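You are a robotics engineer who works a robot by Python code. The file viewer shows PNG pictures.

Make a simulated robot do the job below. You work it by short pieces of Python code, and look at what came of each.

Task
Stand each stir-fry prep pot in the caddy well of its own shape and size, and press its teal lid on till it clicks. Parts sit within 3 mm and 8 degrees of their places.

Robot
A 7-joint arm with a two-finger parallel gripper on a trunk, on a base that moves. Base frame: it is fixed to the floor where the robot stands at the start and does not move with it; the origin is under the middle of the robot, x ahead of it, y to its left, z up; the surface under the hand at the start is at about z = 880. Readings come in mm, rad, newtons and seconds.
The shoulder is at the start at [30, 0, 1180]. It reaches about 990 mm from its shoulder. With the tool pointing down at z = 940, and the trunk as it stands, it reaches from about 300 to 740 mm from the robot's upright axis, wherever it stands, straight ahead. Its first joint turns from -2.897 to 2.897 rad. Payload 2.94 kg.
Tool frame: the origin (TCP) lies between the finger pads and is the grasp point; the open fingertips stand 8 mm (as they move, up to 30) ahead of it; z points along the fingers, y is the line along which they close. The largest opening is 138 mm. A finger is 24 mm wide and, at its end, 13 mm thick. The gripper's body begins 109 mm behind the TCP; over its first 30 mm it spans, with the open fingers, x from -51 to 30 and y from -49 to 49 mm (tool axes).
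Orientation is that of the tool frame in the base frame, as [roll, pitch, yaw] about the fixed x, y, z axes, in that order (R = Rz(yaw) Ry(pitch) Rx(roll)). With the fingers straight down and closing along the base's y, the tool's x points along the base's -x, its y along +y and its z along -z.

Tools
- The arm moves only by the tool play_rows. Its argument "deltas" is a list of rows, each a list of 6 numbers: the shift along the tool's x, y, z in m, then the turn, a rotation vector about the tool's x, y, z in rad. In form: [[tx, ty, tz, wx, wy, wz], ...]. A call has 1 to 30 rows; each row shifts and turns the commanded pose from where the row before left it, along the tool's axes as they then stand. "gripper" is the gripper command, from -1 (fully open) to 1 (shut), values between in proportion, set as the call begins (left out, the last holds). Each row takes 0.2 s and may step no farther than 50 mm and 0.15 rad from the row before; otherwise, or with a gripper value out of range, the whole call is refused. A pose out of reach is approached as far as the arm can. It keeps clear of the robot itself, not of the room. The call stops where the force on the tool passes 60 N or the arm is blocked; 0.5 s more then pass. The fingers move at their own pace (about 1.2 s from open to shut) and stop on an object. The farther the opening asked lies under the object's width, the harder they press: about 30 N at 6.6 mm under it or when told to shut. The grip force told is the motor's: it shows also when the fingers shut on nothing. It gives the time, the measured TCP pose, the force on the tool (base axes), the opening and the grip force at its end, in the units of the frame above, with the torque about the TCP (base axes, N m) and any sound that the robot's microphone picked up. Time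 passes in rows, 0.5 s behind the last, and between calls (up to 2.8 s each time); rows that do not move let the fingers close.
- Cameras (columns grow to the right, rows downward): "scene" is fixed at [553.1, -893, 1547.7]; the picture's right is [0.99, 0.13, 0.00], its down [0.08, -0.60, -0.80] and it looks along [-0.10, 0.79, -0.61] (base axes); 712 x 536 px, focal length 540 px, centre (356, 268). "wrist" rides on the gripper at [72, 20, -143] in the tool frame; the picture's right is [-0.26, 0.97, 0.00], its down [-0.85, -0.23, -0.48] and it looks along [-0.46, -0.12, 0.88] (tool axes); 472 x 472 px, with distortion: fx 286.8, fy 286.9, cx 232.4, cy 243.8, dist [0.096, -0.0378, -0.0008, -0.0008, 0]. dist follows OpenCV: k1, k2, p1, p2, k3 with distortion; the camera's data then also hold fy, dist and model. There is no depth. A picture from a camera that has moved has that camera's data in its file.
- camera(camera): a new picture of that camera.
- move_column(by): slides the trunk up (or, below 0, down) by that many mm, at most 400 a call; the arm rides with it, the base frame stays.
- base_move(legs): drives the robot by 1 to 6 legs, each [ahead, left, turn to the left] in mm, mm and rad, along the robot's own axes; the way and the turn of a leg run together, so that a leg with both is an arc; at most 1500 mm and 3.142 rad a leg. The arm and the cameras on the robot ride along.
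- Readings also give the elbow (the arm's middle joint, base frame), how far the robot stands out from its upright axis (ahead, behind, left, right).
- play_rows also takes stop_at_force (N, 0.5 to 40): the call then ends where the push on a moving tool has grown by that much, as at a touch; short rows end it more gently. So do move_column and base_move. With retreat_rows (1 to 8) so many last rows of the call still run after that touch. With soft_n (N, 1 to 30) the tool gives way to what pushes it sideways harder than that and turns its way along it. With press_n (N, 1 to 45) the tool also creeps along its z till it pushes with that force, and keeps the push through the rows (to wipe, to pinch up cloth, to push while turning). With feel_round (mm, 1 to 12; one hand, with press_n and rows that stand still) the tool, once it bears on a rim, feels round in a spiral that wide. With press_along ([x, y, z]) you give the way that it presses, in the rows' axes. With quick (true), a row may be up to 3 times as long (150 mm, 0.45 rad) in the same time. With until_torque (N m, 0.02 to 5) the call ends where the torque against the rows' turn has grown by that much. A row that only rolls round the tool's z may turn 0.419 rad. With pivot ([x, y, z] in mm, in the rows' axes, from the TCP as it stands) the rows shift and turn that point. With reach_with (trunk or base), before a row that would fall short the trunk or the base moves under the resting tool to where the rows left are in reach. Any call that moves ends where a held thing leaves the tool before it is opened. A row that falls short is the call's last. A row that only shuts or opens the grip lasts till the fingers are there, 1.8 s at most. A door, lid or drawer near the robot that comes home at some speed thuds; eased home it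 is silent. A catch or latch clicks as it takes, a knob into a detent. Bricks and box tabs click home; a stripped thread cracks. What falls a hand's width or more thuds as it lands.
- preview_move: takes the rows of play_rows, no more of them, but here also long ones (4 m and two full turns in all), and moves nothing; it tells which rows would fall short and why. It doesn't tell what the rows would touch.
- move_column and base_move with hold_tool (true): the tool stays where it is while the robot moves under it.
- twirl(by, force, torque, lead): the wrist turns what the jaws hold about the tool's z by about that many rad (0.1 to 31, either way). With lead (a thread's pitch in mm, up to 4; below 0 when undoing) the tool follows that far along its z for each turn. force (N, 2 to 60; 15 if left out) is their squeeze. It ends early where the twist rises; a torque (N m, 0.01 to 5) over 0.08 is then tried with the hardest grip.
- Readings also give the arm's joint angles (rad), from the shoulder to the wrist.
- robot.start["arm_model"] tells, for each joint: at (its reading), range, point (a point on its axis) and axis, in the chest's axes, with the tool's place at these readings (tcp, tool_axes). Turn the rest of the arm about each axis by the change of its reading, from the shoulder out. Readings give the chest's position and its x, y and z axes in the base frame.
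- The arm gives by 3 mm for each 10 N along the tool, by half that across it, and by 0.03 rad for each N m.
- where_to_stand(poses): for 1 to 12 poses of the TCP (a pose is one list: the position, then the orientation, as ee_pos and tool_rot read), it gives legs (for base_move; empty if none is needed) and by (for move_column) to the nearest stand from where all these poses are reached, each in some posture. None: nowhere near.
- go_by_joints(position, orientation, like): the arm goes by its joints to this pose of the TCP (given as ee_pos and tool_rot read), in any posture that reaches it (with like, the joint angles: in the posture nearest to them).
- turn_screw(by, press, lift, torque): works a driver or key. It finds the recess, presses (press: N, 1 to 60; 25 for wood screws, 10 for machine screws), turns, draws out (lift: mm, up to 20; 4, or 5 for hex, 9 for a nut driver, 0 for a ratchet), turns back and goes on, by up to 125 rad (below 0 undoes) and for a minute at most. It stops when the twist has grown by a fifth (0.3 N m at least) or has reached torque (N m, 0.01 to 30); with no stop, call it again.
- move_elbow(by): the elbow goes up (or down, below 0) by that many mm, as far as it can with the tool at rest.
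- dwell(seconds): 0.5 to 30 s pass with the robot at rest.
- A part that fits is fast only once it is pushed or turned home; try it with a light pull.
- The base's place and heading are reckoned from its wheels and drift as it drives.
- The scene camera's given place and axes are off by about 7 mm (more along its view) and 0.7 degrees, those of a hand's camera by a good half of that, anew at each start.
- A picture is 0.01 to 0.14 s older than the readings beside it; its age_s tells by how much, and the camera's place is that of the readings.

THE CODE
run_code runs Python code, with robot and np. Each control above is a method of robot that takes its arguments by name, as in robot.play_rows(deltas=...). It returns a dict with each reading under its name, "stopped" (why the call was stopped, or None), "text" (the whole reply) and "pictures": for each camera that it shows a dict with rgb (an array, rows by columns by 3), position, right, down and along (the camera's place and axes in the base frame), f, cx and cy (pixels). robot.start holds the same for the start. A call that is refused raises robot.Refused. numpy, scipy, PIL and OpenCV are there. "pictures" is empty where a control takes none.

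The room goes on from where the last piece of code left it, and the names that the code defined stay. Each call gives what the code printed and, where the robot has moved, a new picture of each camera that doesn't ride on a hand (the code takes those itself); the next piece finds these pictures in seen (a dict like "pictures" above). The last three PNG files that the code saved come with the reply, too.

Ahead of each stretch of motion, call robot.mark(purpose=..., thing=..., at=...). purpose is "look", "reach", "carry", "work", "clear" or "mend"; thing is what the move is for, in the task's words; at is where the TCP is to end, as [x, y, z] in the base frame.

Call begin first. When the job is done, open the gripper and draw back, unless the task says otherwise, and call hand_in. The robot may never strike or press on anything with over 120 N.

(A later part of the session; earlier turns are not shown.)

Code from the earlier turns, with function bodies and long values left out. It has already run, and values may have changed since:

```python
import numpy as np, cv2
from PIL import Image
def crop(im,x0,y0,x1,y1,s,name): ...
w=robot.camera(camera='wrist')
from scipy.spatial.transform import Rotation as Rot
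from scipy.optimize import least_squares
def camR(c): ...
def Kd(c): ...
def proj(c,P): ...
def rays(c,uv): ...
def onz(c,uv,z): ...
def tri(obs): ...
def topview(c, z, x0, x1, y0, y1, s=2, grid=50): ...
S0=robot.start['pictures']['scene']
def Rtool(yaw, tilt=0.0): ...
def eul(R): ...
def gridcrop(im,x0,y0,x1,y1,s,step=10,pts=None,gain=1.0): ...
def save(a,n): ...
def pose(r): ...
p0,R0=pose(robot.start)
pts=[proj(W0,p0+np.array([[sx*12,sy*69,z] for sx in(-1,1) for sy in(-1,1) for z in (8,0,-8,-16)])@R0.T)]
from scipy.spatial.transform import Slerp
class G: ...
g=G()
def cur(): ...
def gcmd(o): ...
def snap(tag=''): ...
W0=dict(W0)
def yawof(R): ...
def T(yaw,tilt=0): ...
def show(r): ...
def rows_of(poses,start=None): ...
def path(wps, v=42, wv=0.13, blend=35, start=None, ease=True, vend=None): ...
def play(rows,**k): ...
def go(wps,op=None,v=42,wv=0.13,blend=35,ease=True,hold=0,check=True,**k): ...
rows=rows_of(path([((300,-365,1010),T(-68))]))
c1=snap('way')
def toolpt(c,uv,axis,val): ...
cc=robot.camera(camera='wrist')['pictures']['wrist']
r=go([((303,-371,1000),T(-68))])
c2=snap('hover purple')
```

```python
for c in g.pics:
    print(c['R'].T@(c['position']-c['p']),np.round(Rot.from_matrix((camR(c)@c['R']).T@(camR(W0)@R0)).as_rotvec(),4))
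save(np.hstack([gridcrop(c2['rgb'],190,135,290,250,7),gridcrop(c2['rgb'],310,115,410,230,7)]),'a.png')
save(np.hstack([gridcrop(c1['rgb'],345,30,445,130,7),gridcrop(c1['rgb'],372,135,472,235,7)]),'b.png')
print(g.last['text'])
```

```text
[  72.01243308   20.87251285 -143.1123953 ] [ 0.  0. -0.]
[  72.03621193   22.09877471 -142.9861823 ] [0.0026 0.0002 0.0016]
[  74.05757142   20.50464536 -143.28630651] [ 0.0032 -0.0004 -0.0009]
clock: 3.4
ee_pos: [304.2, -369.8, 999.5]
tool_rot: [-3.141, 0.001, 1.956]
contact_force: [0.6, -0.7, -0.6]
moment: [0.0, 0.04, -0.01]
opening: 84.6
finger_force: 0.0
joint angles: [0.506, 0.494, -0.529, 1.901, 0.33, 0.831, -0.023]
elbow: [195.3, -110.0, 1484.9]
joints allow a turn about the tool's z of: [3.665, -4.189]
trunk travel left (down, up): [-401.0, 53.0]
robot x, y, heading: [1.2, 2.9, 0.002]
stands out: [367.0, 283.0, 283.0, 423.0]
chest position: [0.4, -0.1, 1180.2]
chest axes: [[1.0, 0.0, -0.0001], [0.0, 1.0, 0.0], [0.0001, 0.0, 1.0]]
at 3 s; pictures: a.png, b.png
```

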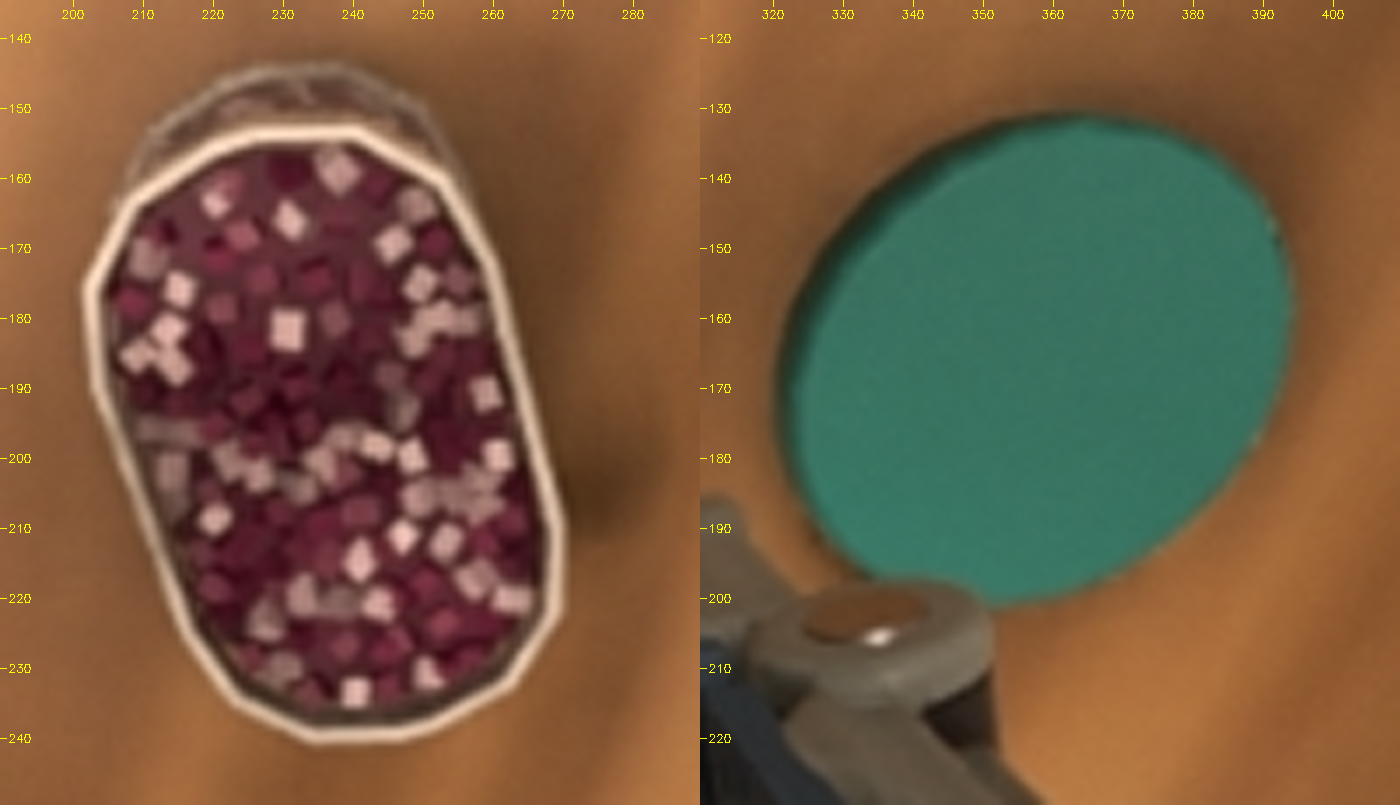

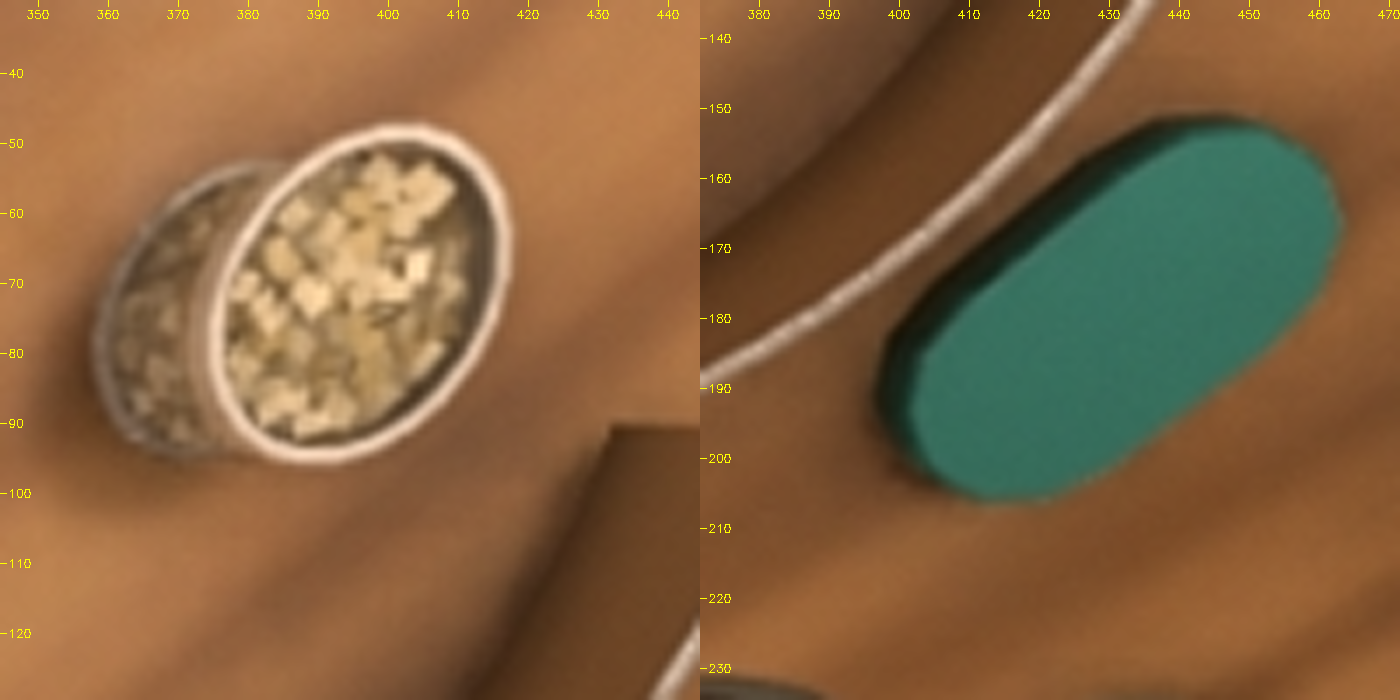

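```python
from scipy.ndimage import map_coordinates, gaussian_filter1d
def tipz(o):  # fingertip ahead of the TCP, first guess
    return float(np.interp(o,[0,40,60,85,110,138],[30,30,28,24,18,8]))
def outline(o,n=72):
    a,b,r=o['a'],o['b'],min(o['r'],o['a'],o['b'])
    segs=[]; 
    th=np.linspace(0,np.pi/2,30)
    pts=[];nr=[]
    for k,(sx,sy) in enumerate([(1,1),(-1,1),(-1,-1),(1,-1)]):
        t=th+k*np.pi/2; nn=np.c_[np.cos(t),np.sin(t)]
        pts.append(np.array([sx*(a-r),sy*(b-r)])+r*nn); nr.append(nn)
    pts=np.vstack(pts+[pts[0][:1]]); nr=np.vstack(nr+[nr[0][:1]])
    s=np.r_[0,np.cumsum(np.linalg.norm(np.diff(pts,axis=0),axis=1)+1e-9)]
    u=(np.arange(n)+0.5)/n*s[-1]
    P=np.c_[np.interp(u,s,pts[:,0]),np.interp(u,s,pts[:,1])]; N=np.c_[np.interp(u,s,nr[:,0]),np.interp(u,s,nr[:,1])]
    c,s_=np.cos(np.radians(o['yaw'])),np.sin(np.radians(o['yaw'])); M=np.array([[c,-s_],[s_,c]])
    return np.c_[P@M.T+[o['x'],o['y']],np.full(n,o['z'])],np.c_[N@M.T,np.zeros(n)]
def sdf(o,P):
    c,s_=np.cos(np.radians(o['yaw'])),np.sin(np.radians(o['yaw']))
    d=P[:,:2]-[o['x'],o['y']]; u=np.c_[d[:,0]*c+d[:,1]*s_,-d[:,0]*s_+d[:,1]*c]
    r=min(o['r'],o['a'],o['b']); q=np.abs(u)-[o['a']-r,o['b']-r]
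    return np.linalg.norm(np.maximum(q,0),axis=1)+np.minimum(q.max(1),0)-r
Rct=camR(W0)@R0; pct=np.array([72.3,20.6,-143.1])
CAMT=dict(W0); CAMT.update(position=pct,right=Rct[0],down=Rct[1],along=Rct[2])
def handmask(op,held=None):
    m=np.zeros((472,472),np.uint8)
    cv2.fillPoly(m,[np.array([[0,440],[70,418],[230,383],[325,372],[340,378],[455,366],[472,368],[472,472],[0,472]])],1)
    tz=tipz(op); h=op/2
    for s in(-1,1):
        for (y0,y1,z0,y2,y3,z1,xw) in [(h-1,h+15,tz+2,h-1,h+17,tz-30,13.5),(h-1,h+24,tz-24,h-1,h+29,tz-75,15),(h-1,h+29,tz-60,14,52,-109,15)]:
            P=np.array([[x-1.5,s*y,z] for x in(-xw,xw) for y,z in[(y0,z0),(y1,z0),(y2,z1),(y3,z1)]])
            uv=proj(CAMT,P); cv2.fillConvexPoly(m,cv2.convexHull(np.round(uv).astype(np.int32)),1)
    return cv2.dilate(m,np.ones((5,5),np.uint8))
def corr(c,he,d=None):
    # he: mount correction in the camera's axes (mm, rad); d: this picture's own small correction
    e=he if d is None else he+d
    R=camR(c); U,_,Vt=np.linalg.svd(R); R=U@Vt
    o=dict(c); o['position']=c['position']+R.T@e[:3]; Rn=Rot.from_rotvec(e[3:6]).as_matrix().T@R
    o['right'],o['down'],o['along']=Rn; return o
SIG={'lid':np.array([-0.35,0,1.]),'rim':np.array([0,0.3,0.7]),'well':np.array([0.6,0.4,0])}
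def edges(c,o,rng=3.0,mask=None,n=None):
    P,N=outline(o,16); q=(P-c['position'])@camR(c).T
    if (q[:,2]<30).any() or (np.hypot(q[:,0],q[:,1])/q[:,2]).min()>1.1: return np.zeros((0,2)),np.zeros(0)
    uv=proj(c,P); n=n or int(np.clip(np.linalg.norm(np.diff(uv,axis=0),axis=1).sum()/2.5,24,110))
    P,N=outline(o,n); uv=proj(c,P); Tn=np.c_[-N[:,1],N[:,0],N[:,2]]
    t=proj(c,P+0.2*Tn)-uv; t/=np.linalg.norm(t,axis=1,keepdims=True); nn=np.c_[t[:,1],-t[:,0]]
    dn=(proj(c,P+0.2*N)-uv)/0.2; sc=(nn*dn).sum(1); nn*=np.sign(sc)[:,None]; sc=np.abs(sc)
    s=np.arange(-rng-2,rng+2.01,0.25); X=uv[:,None,:]+s[None,:,None]*nn[:,None,:]
    H,Wd=c['rgb'].shape[:2]
    ok=(X[...,0].min(1)>1)&(X[...,0].max(1)<Wd-2)&(X[...,1].min(1)>1)&(X[...,1].max(1)<H-2)
    if mask is not None: ok&=map_coordinates(mask,[X[...,1],X[...,0]],order=0,mode='nearest')[:,8:-8].max(1)==0
    I=c['rgb'].astype(float)@SIG[o['kind']]
    pr=sum(map_coordinates(I,[X[...,1]+k*t[:,1:2],X[...,0]+k*t[:,0:1]],order=1,mode='nearest') for k in(-0.8,0,0.8))/3
    if o['kind']=='rim': f=-gaussian_filter1d(pr,3.6,axis=1,order=2,mode='nearest')*16; th=9
    elif o['kind']=='lid': f=-gaussian_filter1d(pr,2.5,axis=1,order=1,mode='nearest')*4; th=9
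    else: f=gaussian_filter1d(pr,2.5,axis=1,order=1,mode='nearest')*4; th=5
    fw=f*np.exp(-0.5*(s/(1.3*rng))**2)
    k=fw[:,8:-8].argmax(1)+8; i=np.arange(n)
    for _ in range(3): k=np.clip(k+(f[i,k+1]>f[i,k]).astype(int)-(f[i,k-1]>f[i,k]).astype(int),7,len(s)-8)
    ok&=(k>7)&(k<len(s)-8)&(f[i,k]>th)
    de=0.5*(f[i,k-1]-f[i,k+1])/np.minimum(f[i,k-1]-2*f[i,k]+f[i,k+1],-1e-9)
    E=uv+(s[k]+np.clip(de,-1,1)*0.25)[:,None]*nn
    return E[ok],sc[ok]
def mk(kind,shape,x,y,z,yaw,a,b=None,r=None):
    b=a if b is None else b
    return dict(kind=kind,shape=shape,x=x,y=y,z=z,yaw=yaw,a=a,b=b,r=(b if r is None else r))
O={}
O['pOL']=mk('rim','ob',310,-370,923,-68,36,24.5,22)
O['pRS']=mk('rim','ro',329,-167,923,0,17)
O['lRL']=mk('lid','ro',412,-340,888,0,29)
O['lOM']=mk('lid','ob',461,-194,888,88,33,23,21)
O['lOL']=mk('lid','ob',558,-263,888,-62,39.5,28,25)
O['lRM']=mk('lid','ro',625,-414,888,0,24.5)
g.he=np.zeros(6)
def getmask(c):
    if 'mask' not in c: c['mask']=handmask(c['open'])
    return c['mask']
def overlay(c,names,s=2,box=(0,0,472,472),cc=None,ed=False,step=20):
    cc=cc or corr(c,g.he,c.get('d'))
    pts=[]
    for n in names:
        o=O[n] if isinstance(n,str) else n
        P=outline(o,40)[0]; q=(P-cc['position'])@camR(cc).T
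        if (q[:,2]>10).all() and (np.hypot(q[:,0],q[:,1])/q[:,2]).max()<1.5: pts.append(edges(cc,o,mask=getmask(c))[0] if ed else proj(cc,P))
    pts=[p for p in pts if len(p)]
    return gridcrop(c['rgb'],*box,s,step=step,pts=pts)
ims=[]
for c in g.pics:
    d=dict(c); d['rgb']=(c['rgb']*(1-0.3*getmask(c))[...,None]).astype(np.uint8); ims.append(overlay(d,O.keys(),s=2))
save(np.hstack(ims[:2]),'a.png'); save(ims[2],'b.png')
```

```text
at 3 s; pictures: a.png, b.png
```

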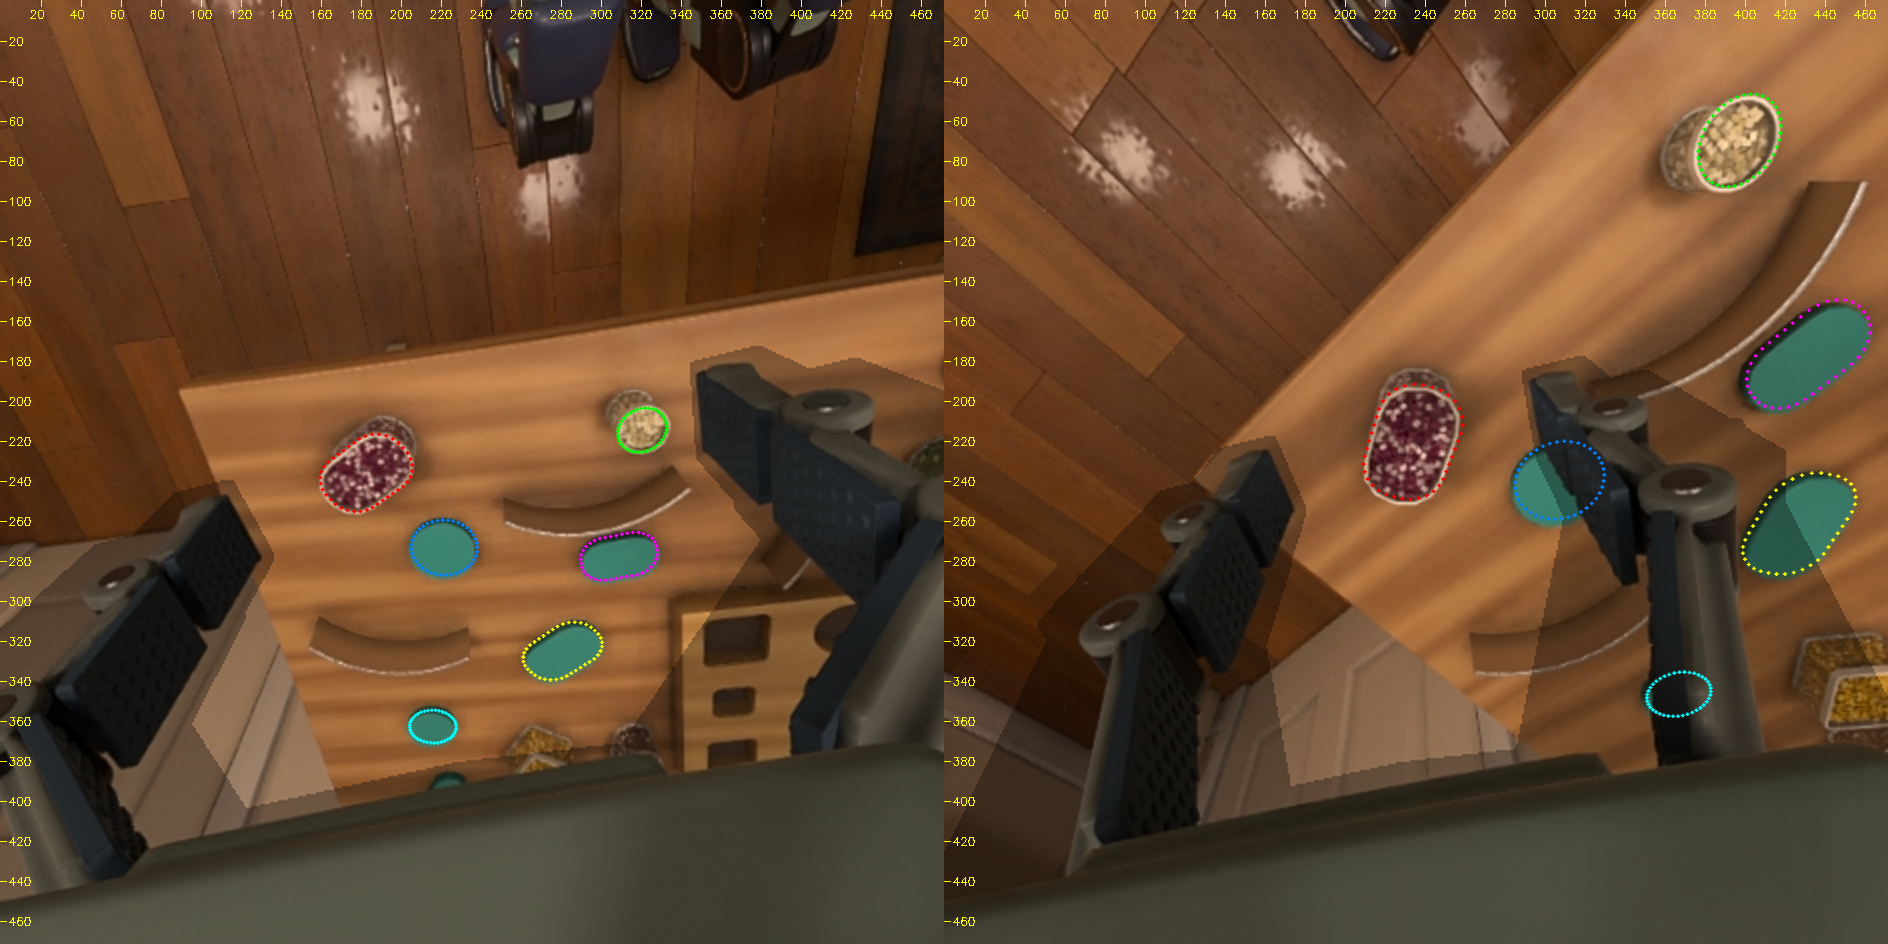

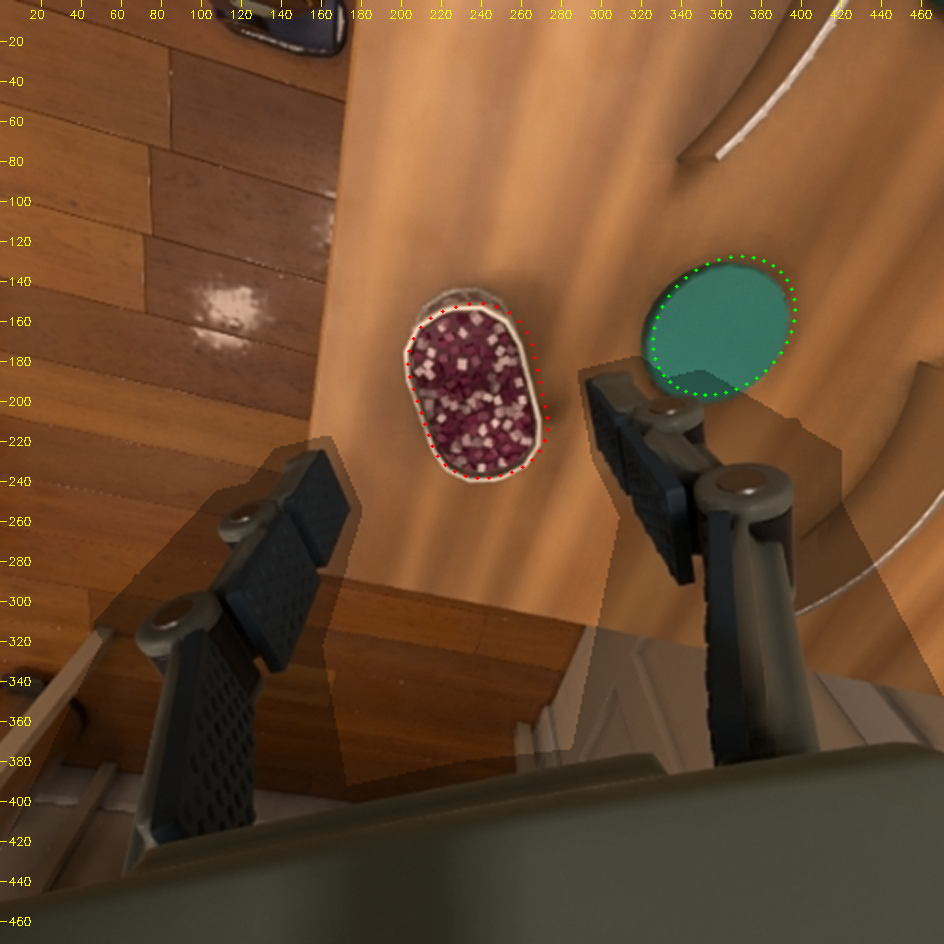

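```python
FREE={'ro':['x','y','z','a'],'ob':['x','y','z','yaw','a','b','r'],'sq':['x','y','z','yaw','a','r']}
def setv(o,keys,v):
    o=dict(o); o.update(zip(keys,v))
    if o['shape']=='ro': o['b']=o['r']=o['a']
    if o['shape']=='sq': o['b']=o['a']
    return o
def nrm(c,uv):
    K,d=Kd(c); n=cv2.undistortPointsIter(uv.reshape(-1,1,2),K,d,None,None,(3,30,1e-9)).reshape(-1,2); return np.c_[n,np.ones(len(n))]
def resid(cc,o,nr,sc):
    r=nr@camR(cc); P=cc['position']+r*((o['z']-cc['position'][2])/r[:,2])[:,None]
    return sdf(o,P)*sc
g.vis={}   # object -> test(picture) -> bool
g.sigd=np.array([0.3]*3+[0.001]*3); g.sighe=np.array([2.5]*3+[0.004]*3); g.he0=np.zeros(6)
def BA(pics,names,rngs=(5,3,2,2),fit_he=True,sig=0.6,fix={},verbose=True,sigd=None,samez=[],pri={}):
    sigd=g.sigd if sigd is None else sigd
    keys={n:[k for k in FREE[O[n]['shape']] if k not in fix.get(n,fix.get('*',[]))] for n in names}
    off={};N=6
    for j,c in enumerate(pics): c.setdefault('d',np.zeros(6)); off[j]=N; N+=6
    for n in names: off[n]=N; N+=len(keys[n])
    O0={n:dict(O[n]) for n in names}
    for rng in rngs:
        obs=[]
        for j,c in enumerate(pics):
            cc=corr(c,g.he,c['d'])
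            for n in names:
                if (n in g.vis and not g.vis[n](c)) or n in c.get('skip',[]): continue
                E,sc=edges(cc,O[n],rng,getmask(c))
                if len(E)>=10: obs.append((j,n,nrm(c,E),sc))
        for it in range(4):
            H=np.zeros((N,N)); b=np.zeros(N); st=[]; cams={}
            for j,c in enumerate(pics):
                ep=np.array([.01]*3+[1e-5]*3); cams[j]=[corr(c,g.he,c['d'])]+[corr(c,g.he,c['d']+np.eye(6)[k]*ep[k]) for k in range(6)]
            for j,n,nr,sc in obs:
                o=O[n]; r=resid(cams[j][0],o,nr,sc); v=np.array([o[k] for k in keys[n]],float)
                Jc=np.array([(resid(cams[j][k+1],o,nr,sc)-r)/ep[k] for k in range(6)]).T
                Jo=np.array([(resid(cams[j][0],setv(o,keys[n],v+0.01*e),nr,sc)-r)/0.01 for e in np.eye(len(v))]).reshape(len(v),len(r)).T
                J=np.c_[Jc*fit_he,Jc,Jo]; ix=np.r_[0:6,off[j]:off[j]+6,off[n]:off[n]+len(v)]
                k=max(0.5,rng/4 if it<2 else 0.5); wt=1/(1+(r/k)**2)/sig**2*min(1,30/len(r))
                H[np.ix_(ix,ix)]+=J.T@(J*wt[:,None]); b[ix]+=J.T@(wt*r); st.append((pics[j]['i'],n,len(r),np.median(np.abs(r))*1.48))
            H[np.arange(6),np.arange(6)]+=1/g.sighe**2; b[:6]+=(g.he-g.he0)/g.sighe**2*fit_he
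            for j,c in enumerate(pics):
                ix=np.arange(off[j],off[j]+6); H[ix,ix]+=1/sigd**2; b[ix]+=c['d']/sigd**2
            for n in names:
                for k,kk in enumerate(keys[n]):
                    m,s_=pri.get(n,{}).get(kk,(O0[n][kk],3 if kk=='r' else 15)); H[off[n]+k,off[n]+k]+=1/s_**2; b[off[n]+k]+=(O[n][kk]-m)/s_**2
            for grp in samez:
                grp=[n for n in grp if n in names and 'z' in keys[n]]
                for n,m in zip(grp[:-1],grp[1:]):
                    i1,i2=off[n]+keys[n].index('z'),off[m]+keys[m].index('z'); w_=1/0.1**2; dz=O[n]['z']-O[m]['z']
                    H[i1,i1]+=w_;H[i2,i2]+=w_;H[i1,i2]-=w_;H[i2,i1]-=w_; b[i1]+=w_*dz; b[i2]-=w_*dz
            dx=-np.linalg.solve(H,b)
            if fit_he: g.he=g.he+dx[:6]
            for j,c in enumerate(pics): c['d']=c['d']+dx[off[j]:off[j]+6]
            for n in names:
                O[n]=setv(O[n],keys[n],np.array([O[n][k] for k in keys[n]])+dx[off[n]:off[n]+len(keys[n])]); O[n]['r']=min(O[n]['r'],O[n]['b']-(0.02 if O[n]['shape']!='ro' else 0))
    sd=np.sqrt(np.diag(np.linalg.inv(H)))
    if verbose:
        if fit_he: print('he',np.round(g.he[:3],2),np.round(g.he[3:]*1e3,2),'+-',np.round(sd[:3],2),np.round(sd[3:6]*1e3,2))
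        for c in pics[-(verbose if verbose>1 else 99):]: print(' pic',c['i'],c['tag'],np.round(c['d'][:3],2),np.round(c['d'][3:]*1e3,2),' '.join('%s:%d/%.2f'%s[1:] for s in st if s[0]==c['i']))
        for n in names: print(n,' '.join('%s %.2f(%.2f)'%(k,O[n][k],sd[off[n]+i]) for i,k in enumerate(keys[n])))
lids=['lRL','lOM','lOL','lRM']
BA(g.pics,list(O),samez=[lids])
save(np.hstack([overlay(c2,O,7,(190,135,290,250),step=10),overlay(c2,O,7,(310,115,410,230),step=10)]),'a.png')
for c,l in[(W0,[((112.5,247),-69.15),((130.5,278),-69.15),((347.7,186.5),69.15),((351,224.5),69.15)]),(c1,[((162,224.7),-42.3),((174.5,254),-42.3),((292.7,189.7),42.3)])]:
    cc=corr(CAMT,g.he); cc['p']=np.zeros(3); cc['R']=np.eye(3)
    for uv,y in l: print(toolpt(cc,uv,1,y))
```

```text
he [ 0.68 -1.95 -1.25] [ 5.87 -0.48 -0.96] +- [1.22 1.59 2.18] [2.62 2.9  3.71]
 pic 0 start [0.   0.16 0.08] [-0.63  0.02 -0.04] pOL:46/0.17 pRS:27/0.10 lRL:35/0.15 lOM:37/0.14 lOL:38/0.11 lRM:24/0.29
 pic 1 way [-0.17 -0.37 -0.09] [ 1.51 -0.49 -0.23] pOL:61/0.24 pRS:50/0.08 lRL:21/0.20 lOM:65/0.19 lOL:28/0.19
 pic 2 hover purple [ 0.18  0.18 -0.01] [-0.52  0.44  0.21] pOL:90/0.21 lRL:56/0.22
pOL x 308.99(1.00) y -369.46(0.84) z 919.49(2.77) yaw -66.21(0.50) a 36.93(0.36) b 23.08(0.20) r 22.06(0.62)
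pRS x 328.17(1.54) y -162.90(1.53) z 917.66(3.26) a 17.36(0.15)
lRL x 411.67(1.83) y -340.43(1.16) z 887.00(3.38) a 29.48(0.32)
lOM x 461.72(2.30) y -191.47(1.68) z 886.99(3.38) yaw 87.81(0.96) a 33.47(0.39) b 21.92(0.28) r 21.01(0.91)
lOL x 558.48(3.03) y -260.43(1.72) z 886.99(3.38) yaw -62.69(1.04) a 40.10(0.58) b 26.59(0.41) r 26.36(1.18)
lRM x 625.10(3.62) y -414.27(1.98) z 886.99(3.38) a 24.92(0.39)
[ 12.14832025 -69.15         9.94651557]
[-12.11881572 -69.15        11.2524557 ]
[13.93115779 69.15        7.59587184]
[-8.68002014 69.15        7.10900065]
[ 11.59871605 -42.3         28.27695971]
[-11.22052778 -42.3         28.30163637]
[16.35684969 42.3        17.84309142]
at 3 s; pictures: a.png
```

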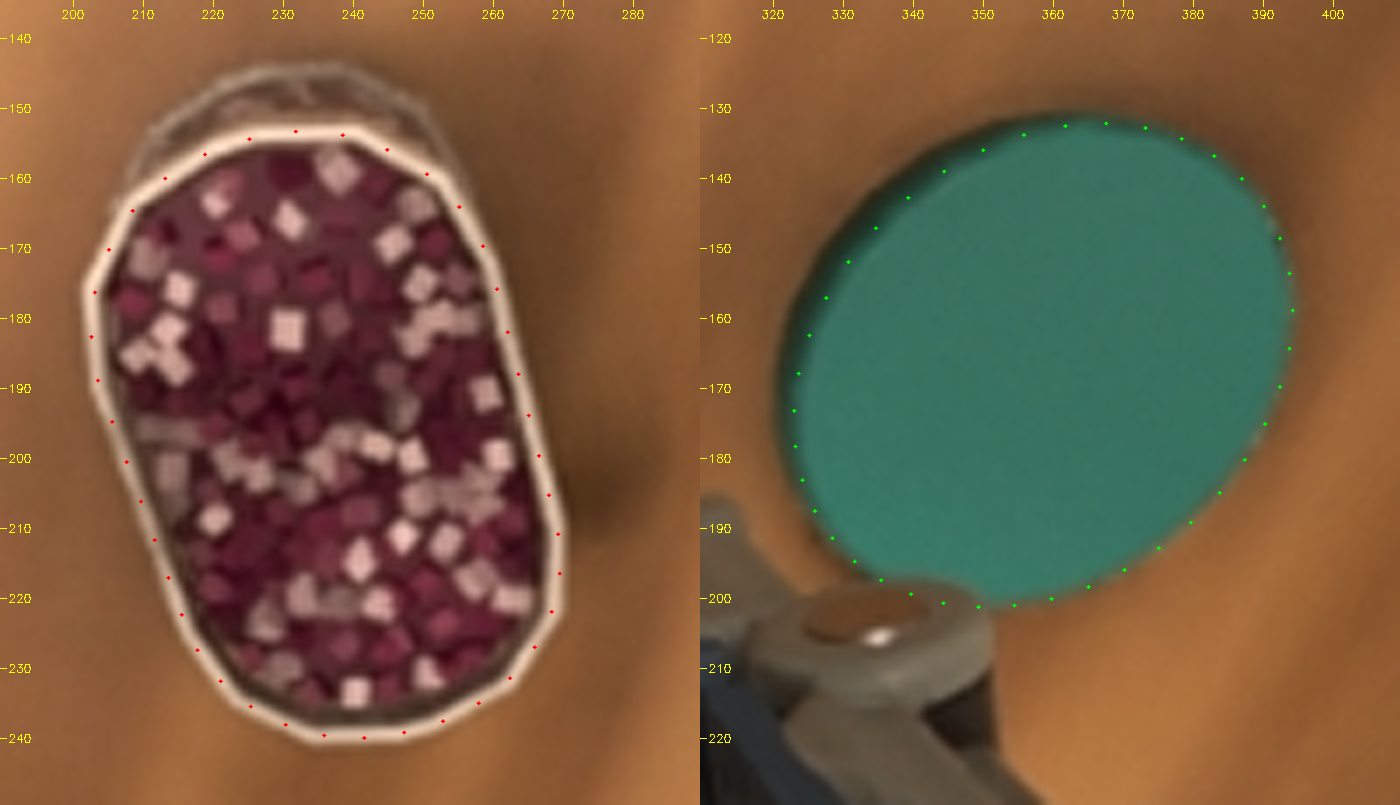

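```python
avg=((c1['rgb'].astype(float)+c2['rgb'])/2).astype(np.uint8)
save(np.hstack([gridcrop(c2['rgb'],130,215,190,295,12,step=5,gain=1.6),gridcrop(c2['rgb'],280,175,340,255,12,step=5,gain=1.6)]),'a.png')
save(np.hstack([gridcrop(W0['rgb'],80,238,140,318,12,step=5,gain=1.6),gridcrop(W0['rgb'],338,175,398,255,12,step=5,gain=1.6)]),'b.png')
```

```text
at 3 s; pictures: a.png, b.png
```

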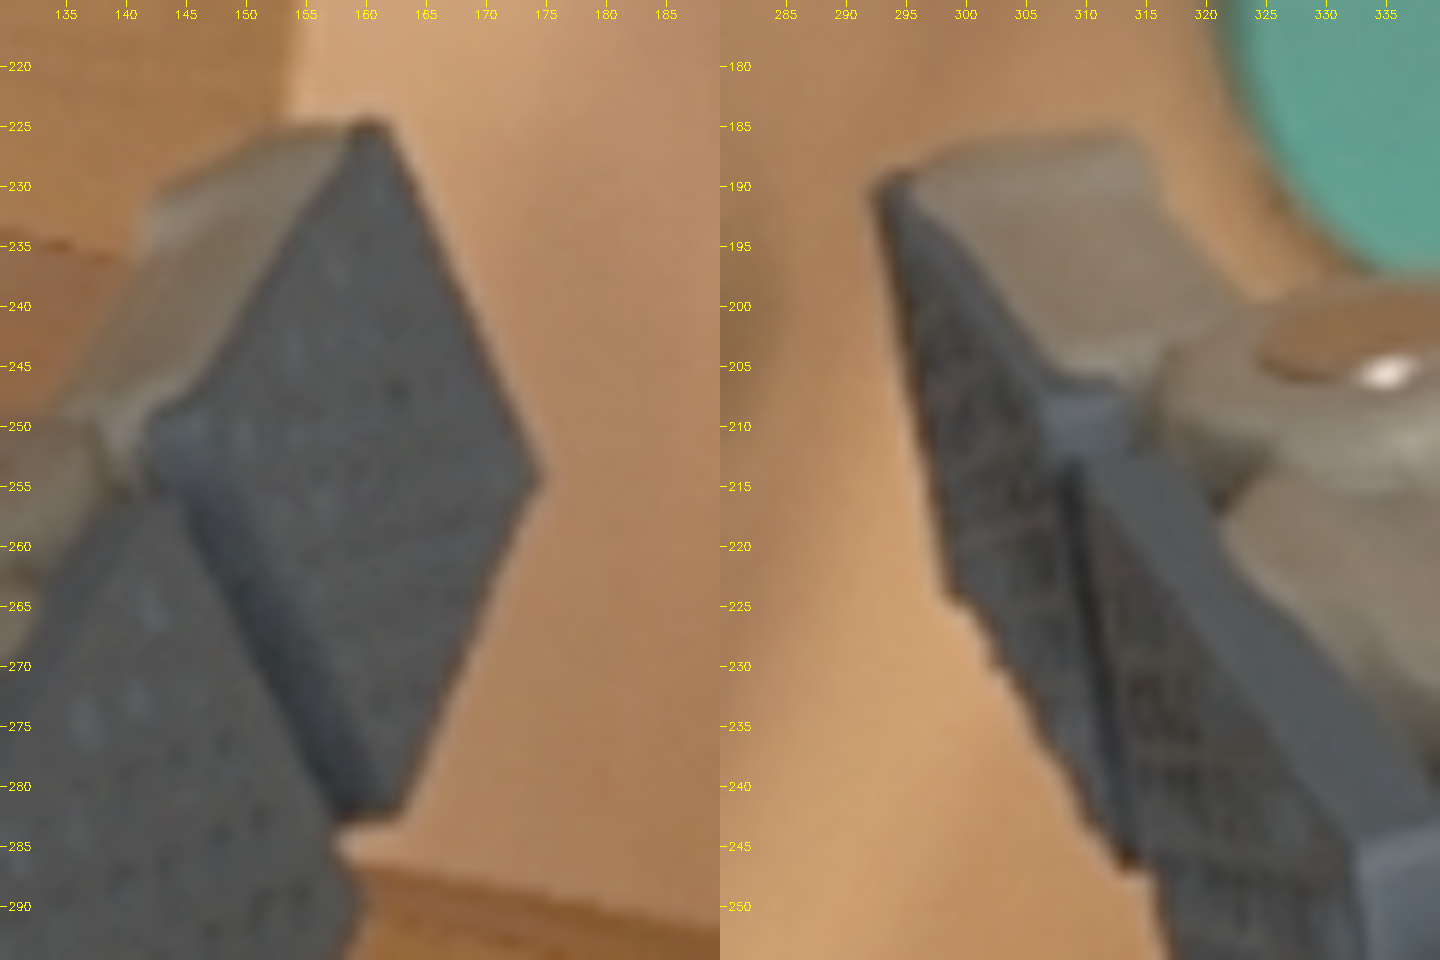

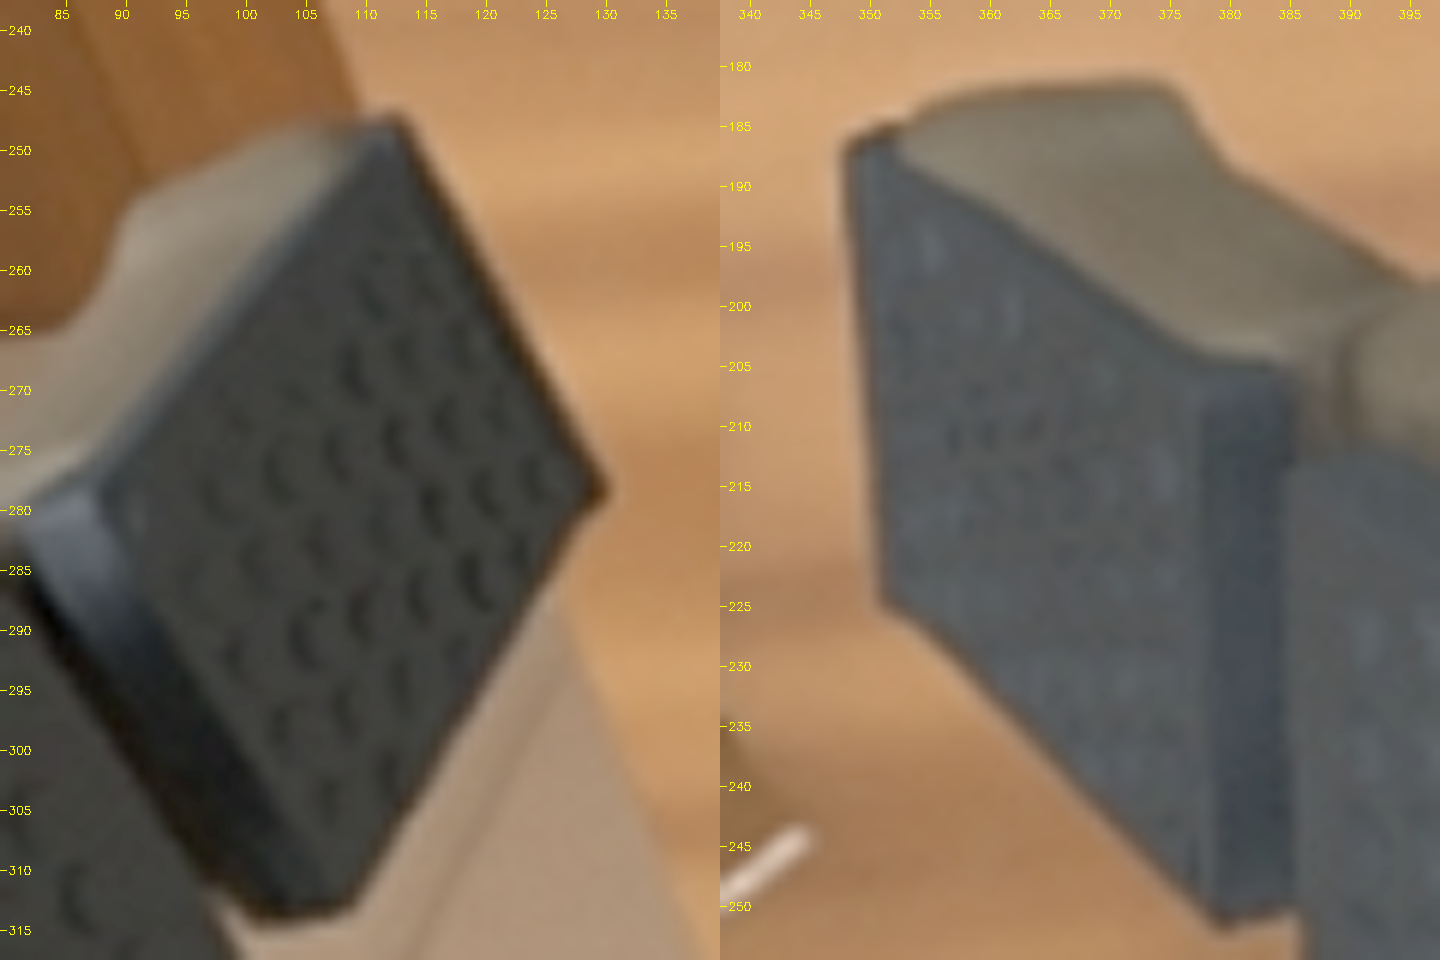

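```python
FP={138.3:[((112.8,246.7),1,-1,0),((130.6,278.3),-1,-1,0),((347.5,186.8),1,1,0),((350.8,224.8),-1,1,0),((109,313.5),-1,-1,1),((378.5,252),-1,1,1)],
    84.6:[((161.8,224.5),1,-1,0),((174.9,254.3),-1,-1,0),((292.0,190.2),1,1,0),((298.5,224.5),-1,1,0),((163.2,282.8),-1,-1,1),((312.7,247),-1,1,1)]}
def fingerfit():
    ops=list(FP)
    def f(v):
        he=v[:6]; w_,dy,L=v[6:9]; zs=v[9:]; cc=corr(CAMT,he); out=[he/np.array([2.5]*3+[0.004]*3),[(w_-11.7)/0.4,dy/0.5,(L-33)/10,(zs[0]-8)/0.7]]
        for o,z in zip(ops,zs):
            for uv,sx,sy,rear in FP[o]: out.append((proj(cc,[sx*w_,sy*(o/2+dy),z-rear*L])[0]-uv)/0.6)
        return np.concatenate(out)
    s=least_squares(f,np.r_[np.zeros(6),11.7,0,33,[tipz(o) for o in ops]],x_scale='jac')
    C=np.linalg.inv(s.jac.T@s.jac); print(np.round(s.x,4),'\n',np.round(np.sqrt(np.diag(C)),4),'\n',np.round(s.fun[10:]*0.6,1))
    return s.x[:6],C[:6,:6]
h0,C0=fingerfit()
```

```text
[-1.02800e-01  1.96200e-01 -2.42860e+00  7.30000e-03  9.00000e-04
  4.50000e-03  1.15266e+01  4.61900e-01  3.31981e+01  8.17480e+00
  2.53841e+01] 
 [0.6591 0.6831 1.0694 0.0035 0.0035 0.0016 0.1335 0.328  0.4128 0.6774
 0.8287] 
 [ 0.1  0.3 -1.1 -0.7  0.8 -0.3  0.7 -0.7  0.5  0.1 -0.7  0.6 -0.3 -0.1
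 -0.5 -0.1  0.6 -0.1  0.1 -0.9  1.1  0.1 -1.4  1.4]
at 3 s; pictures: none, as the robot has not moved
```

```python
g.he0=h0; g.Hhe=np.linalg.inv(C0+np.diag([0.5**2]*3+[0.002**2]*3))
def BA(pics,names,rngs=(5,3,2,2),fit_he=True,sig=0.6,fix={},verbose=True,sigd=None,samez=[],pri={}):
    sigd=g.sigd if sigd is None else sigd
    keys={n:[k for k in FREE[O[n]['shape']] if k not in fix.get(n,fix.get('*',[]))] for n in names}
    off={};N=6
    for j,c in enumerate(pics): c.setdefault('d',np.zeros(6)); off[j]=N; N+=6
    for n in names: off[n]=N; N+=len(keys[n])
    O0={n:dict(O[n]) for n in names}
    for rng in rngs:
        obs=[]
        for j,c in enumerate(pics):
            cc=corr(c,g.he,c['d'])
            for n in names:
                if (n in g.vis and not g.vis[n](c)) or n in c.get('skip',[]): continue
                E,sc=edges(cc,O[n],rng,getmask(c))
                if len(E)>=10: obs.append((j,n,nrm(c,E),sc))
        for it in range(4):
            H=np.zeros((N,N)); b=np.zeros(N); st=[]; cams={}
            for j,c in enumerate(pics):
                ep=np.array([.01]*3+[1e-5]*3); cams[j]=[corr(c,g.he,c['d'])]+[corr(c,g.he,c['d']+np.eye(6)[k]*ep[k]) for k in range(6)]
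            for j,n,nr,sc in obs:
                o=O[n]; r=resid(cams[j][0],o,nr,sc); v=np.array([o[k] for k in keys[n]],float)
                Jc=np.array([(resid(cams[j][k+1],o,nr,sc)-r)/ep[k] for k in range(6)]).T
                Jo=np.array([(resid(cams[j][0],setv(o,keys[n],v+0.01*e),nr,sc)-r)/0.01 for e in np.eye(len(v))]).reshape(len(v),len(r)).T
                J=np.c_[Jc*fit_he,Jc,Jo]; ix=np.r_[0:6,off[j]:off[j]+6,off[n]:off[n]+len(v)]
                k=max(0.5,rng/4 if it<2 else 0.5); wt=1/(1+(r/k)**2)/sig**2*min(1,30/len(r))
                H[np.ix_(ix,ix)]+=J.T@(J*wt[:,None]); b[ix]+=J.T@(wt*r); st.append((pics[j]['i'],n,len(r),np.median(np.abs(r))*1.48))
            H[:6,:6]+=g.Hhe; b[:6]+=g.Hhe@(g.he-g.he0)*fit_he
            for j,c in enumerate(pics):
                ix=np.arange(off[j],off[j]+6); sd_=c.get('sigd',sigd); H[ix,ix]+=1/sd_**2; b[ix]+=c['d']/sd_**2
            for n in names:
                for k,kk in enumerate(keys[n]):
                    m,s_=pri.get(n,{}).get(kk,(O0[n][kk],3 if kk=='r' else 15)); H[off[n]+k,off[n]+k]+=1/s_**2; b[off[n]+k]+=(O[n][kk]-m)/s_**2
            for grp in samez:
                grp=[n for n in grp if n in names and 'z' in keys[n]]
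                for n,m in zip(grp[:-1],grp[1:]):
                    i1,i2=off[n]+keys[n].index('z'),off[m]+keys[m].index('z'); w_=1/0.1**2; dz=O[n]['z']-O[m]['z']
                    H[i1,i1]+=w_;H[i2,i2]+=w_;H[i1,i2]-=w_;H[i2,i1]-=w_; b[i1]+=w_*dz; b[i2]-=w_*dz
            dx=-np.linalg.solve(H,b)
            if fit_he: g.he=g.he+dx[:6]
            for j,c in enumerate(pics): c['d']=c['d']+dx[off[j]:off[j]+6]
            for n in names:
                O[n]=setv(O[n],keys[n],np.array([O[n][k] for k in keys[n]])+dx[off[n]:off[n]+len(keys[n])])
                if 'r' in keys[n]: O[n]['r']=min(O[n]['r'],O[n]['b']-0.02)
    sd=np.sqrt(np.diag(np.linalg.inv(H)))
    if verbose:
        if fit_he: print('he',np.round(g.he[:3],2),np.round(g.he[3:]*1e3,2),'+-',np.round(sd[:3],2),np.round(sd[3:6]*1e3,2))
        for c in pics[-(verbose if verbose>1 else 99):]: print(' pic',c['i'],c['tag'],np.round(c['d'][:3],2),np.round(c['d'][3:]*1e3,2),' '.join('%s:%d/%.2f'%s[1:] for s in st if s[0]==c['i']))
        for n in names:
            if keys[n]: print(n,' '.join('%s %.2f(%.2f)'%(k,O[n][k],sd[off[n]+i]) for i,k in enumerate(keys[n])))
g.sigd=np.array([0.5]*3+[0.0012]*3)
BA(g.pics,list(O),samez=[lids])
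def campose(c,usd=True):
    # the tool's pose as this picture's camera tells it
    cc=corr(c,g.he,c.get('d') if usd else None); ct=corr(CAMT,g.he)
    R=camR(cc).T@camR(ct); return cc['position']-R@ct['position'],R
for c in g.pics: print(c['p'],np.round(campose(c,False)[0],1),np.round(campose(c)[0],1))
```

```text
he [ 0.23  0.22 -2.47] [ 8.38 -1.61  3.8 ] +- [0.73 0.76 1.12] [2.36 2.57 2.48]
 pic 0 start [-0.03  0.29  0.06] [-0.82  0.15 -0.07] pOL:46/0.17 pRS:27/0.10 lRL:35/0.15 lOM:37/0.15 lOL:38/0.13 lRM:24/0.28
 pic 1 way [-0.22 -0.58 -0.08] [ 1.3  -0.62 -0.19] pOL:61/0.24 pRS:50/0.08 lRL:21/0.23 lOM:65/0.19 lOL:28/0.17
 pic 2 hover purple [0.23 0.23 0.  ] [-0.35  0.23  0.11] pOL:90/0.19 lRL:56/0.22
pOL x 308.50(0.78) y -370.07(0.80) z 921.97(1.81) yaw -66.48(0.47) a 36.81(0.31) b 23.02(0.17) r 22.00(0.61)
pRS x 328.62(1.24) y -164.08(1.10) z 920.52(2.65) a 17.32(0.15)
lRL x 411.64(1.56) y -341.73(0.95) z 888.52(2.84) a 29.52(0.30)
lOM x 462.57(2.00) y -192.90(1.19) z 888.52(2.84) yaw 87.39(0.94) a 33.53(0.38) b 21.93(0.27) r 21.06(0.91)
lOL x 558.81(2.64) y -262.37(1.21) z 888.52(2.84) yaw -63.28(1.03) a 40.06(0.55) b 26.69(0.39) r 26.62(1.18)
lRM x 624.11(3.03) y -416.32(1.67) z 888.52(2.84) a 24.85(0.37)
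[ 213.2 -268.1 1164.2] [ 213.5 -267.8 1164.2] [ 213.9 -267.9 1164.4]
[ 269.8 -326.3 1085. ] [ 270.6 -325.6 1084.9] [ 269.8 -325.2 1084.6]
[ 304.2 -369.8  999.5] [ 303.1 -368.4  999.8] [ 303.4 -368.6  999.9]
at 3 s; pictures: none, as the robot has not moved
```

```python
Z6=[0.]*6
def grip(o,n=1):
    return play([Z6]*n,gripper=gcmd(o))
o=O['pOL']
robot.mark(purpose='reach',thing='large oblong prep pot (purple)',at=[o['x'],o['y'],938])
r=go([((o['x'],o['y'],938),T(o['yaw']))],op=66,v=30); c3=snap('at purple')
BA(g.pics,list(O),samez=[lids],rngs=(4,2))
for c in g.pics: print(c['p'],np.round(campose(c,False)[0],1),np.round(campose(c)[0],1))
save(overlay(c3,O),'a.png')
```

```text
t 4.5 p [ 305.9 -370.9  940.6] yaw -66.55 z [ 1.9e-03 -3.0e-04 -1.0e+00] F [0.2, -0.5, 0.7] M [0.03, -0.02, -0.04] op 65.8 0.0 stop None ["joints allow a turn about the tool's z of: [3.665, -4.014]"]
he [ 0.51  0.15 -2.66] [ 8.33 -2.56  3.9 ] +- [0.7  0.74 1.11] [2.12 2.38 2.46]
 pic 0 start [0.   0.2  0.03] [-0.65  0.23  0.1 ] pOL:46/0.23 pRS:27/0.09 lRL:35/0.12 lOM:37/0.15 lOL:38/0.14 lRM:24/0.29
 pic 1 way [-0.3  -0.62 -0.04] [ 1.3  -0.72 -0.19] pOL:61/0.28 pRS:50/0.08 lRL:21/0.18 lOM:65/0.19 lOL:28/0.17
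 pic 2 hover purple [0.18 0.23 0.24] [-0.4   0.12  0.1 ] pOL:90/0.21 lRL:56/0.22
 pic 3 at purple [ 0.2   0.07 -0.29] [-0.11  0.12 -0.15] pOL:107/0.27 lRL:74/0.23
pOL x 308.54(0.65) y -370.36(0.70) z 921.04(1.51) yaw -66.52(0.36) a 36.87(0.25) b 23.04(0.14) r 22.06(0.46)
pRS x 328.62(1.18) y -163.97(0.98) z 920.15(2.51) a 17.34(0.14)
lRL x 411.60(1.24) y -341.85(0.86) z 888.31(2.25) a 29.56(0.25)
lOM x 462.50(1.59) y -192.97(1.02) z 888.30(2.25) yaw 87.41(0.93) a 33.54(0.34) b 21.93(0.25) r 21.07(0.91)
lOL x 558.73(2.06) y -262.54(1.13) z 888.30(2.25) yaw -63.30(1.02) a 40.12(0.53) b 26.67(0.36) r 26.65(1.17)
lRM x 624.06(2.42) y -416.64(1.53) z 888.30(2.26) a 24.87(0.36)
[ 213.2 -268.1 1164.2] [ 213.5 -267.8 1164.2] [ 213.8 -267.9 1164.3]
[ 269.8 -326.3 1085. ] [ 270.6 -325.6 1084.9] [ 269.7 -325.3 1084.6]
[ 304.2 -369.8  999.5] [ 303.1 -368.4  999.8] [ 303.4 -368.8  999.7]
[ 305.9 -370.9  940.6] [ 306.1 -371.5  939.1] [ 306.3 -371.4  939.4]
at 5 s; pictures: scene, a.png
```

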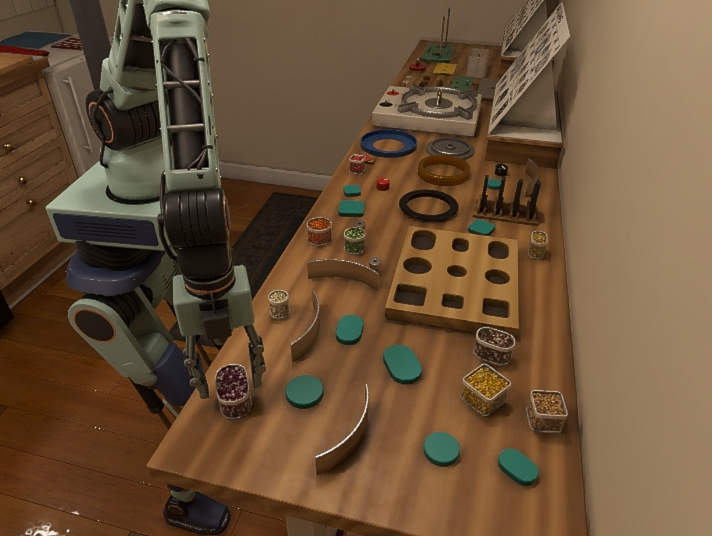

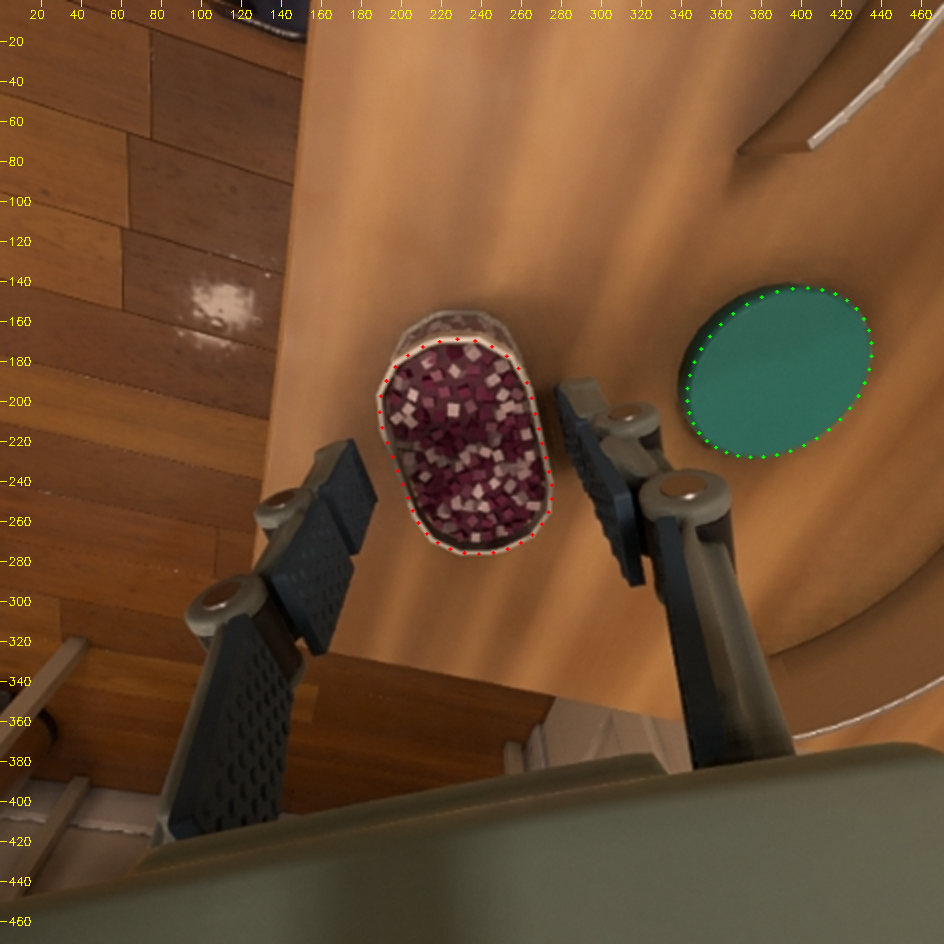

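```python
g.log=[]
def play(rows,**k):
    before=g.last
    r=robot.play_rows(deltas=rows,**k); g.last=r; g.log.append(dict(rows=rows,k=k,before=before,after=r,npics=len(g.pics))); show(r); return r
g.vis['pOL']=lambda c:c['i']<=3
r=grip(42); c4=snap('grip purple')
save(gridcrop(c4['rgb'],130,130,340,340,4.5),'a.png')
print(campose(c4,False)[0])
```

```text
t 6.1 p [ 306.  -370.7  940.8] yaw -65.98 z [ 1.9e-03 -3.0e-04 -1.0e+00] F [0.0, -0.5, -0.3] M [-0.02, -0.02, 0.02] op 47.7 17.6 stop None ['mean force: [-0.08, 0.25, -0.01]', "joints allow a turn about the tool's z of: [3.665, -4.014]"]
[ 307.17284006 -369.97290394  940.61482886]
at 6 s; pictures: scene, a.png
```

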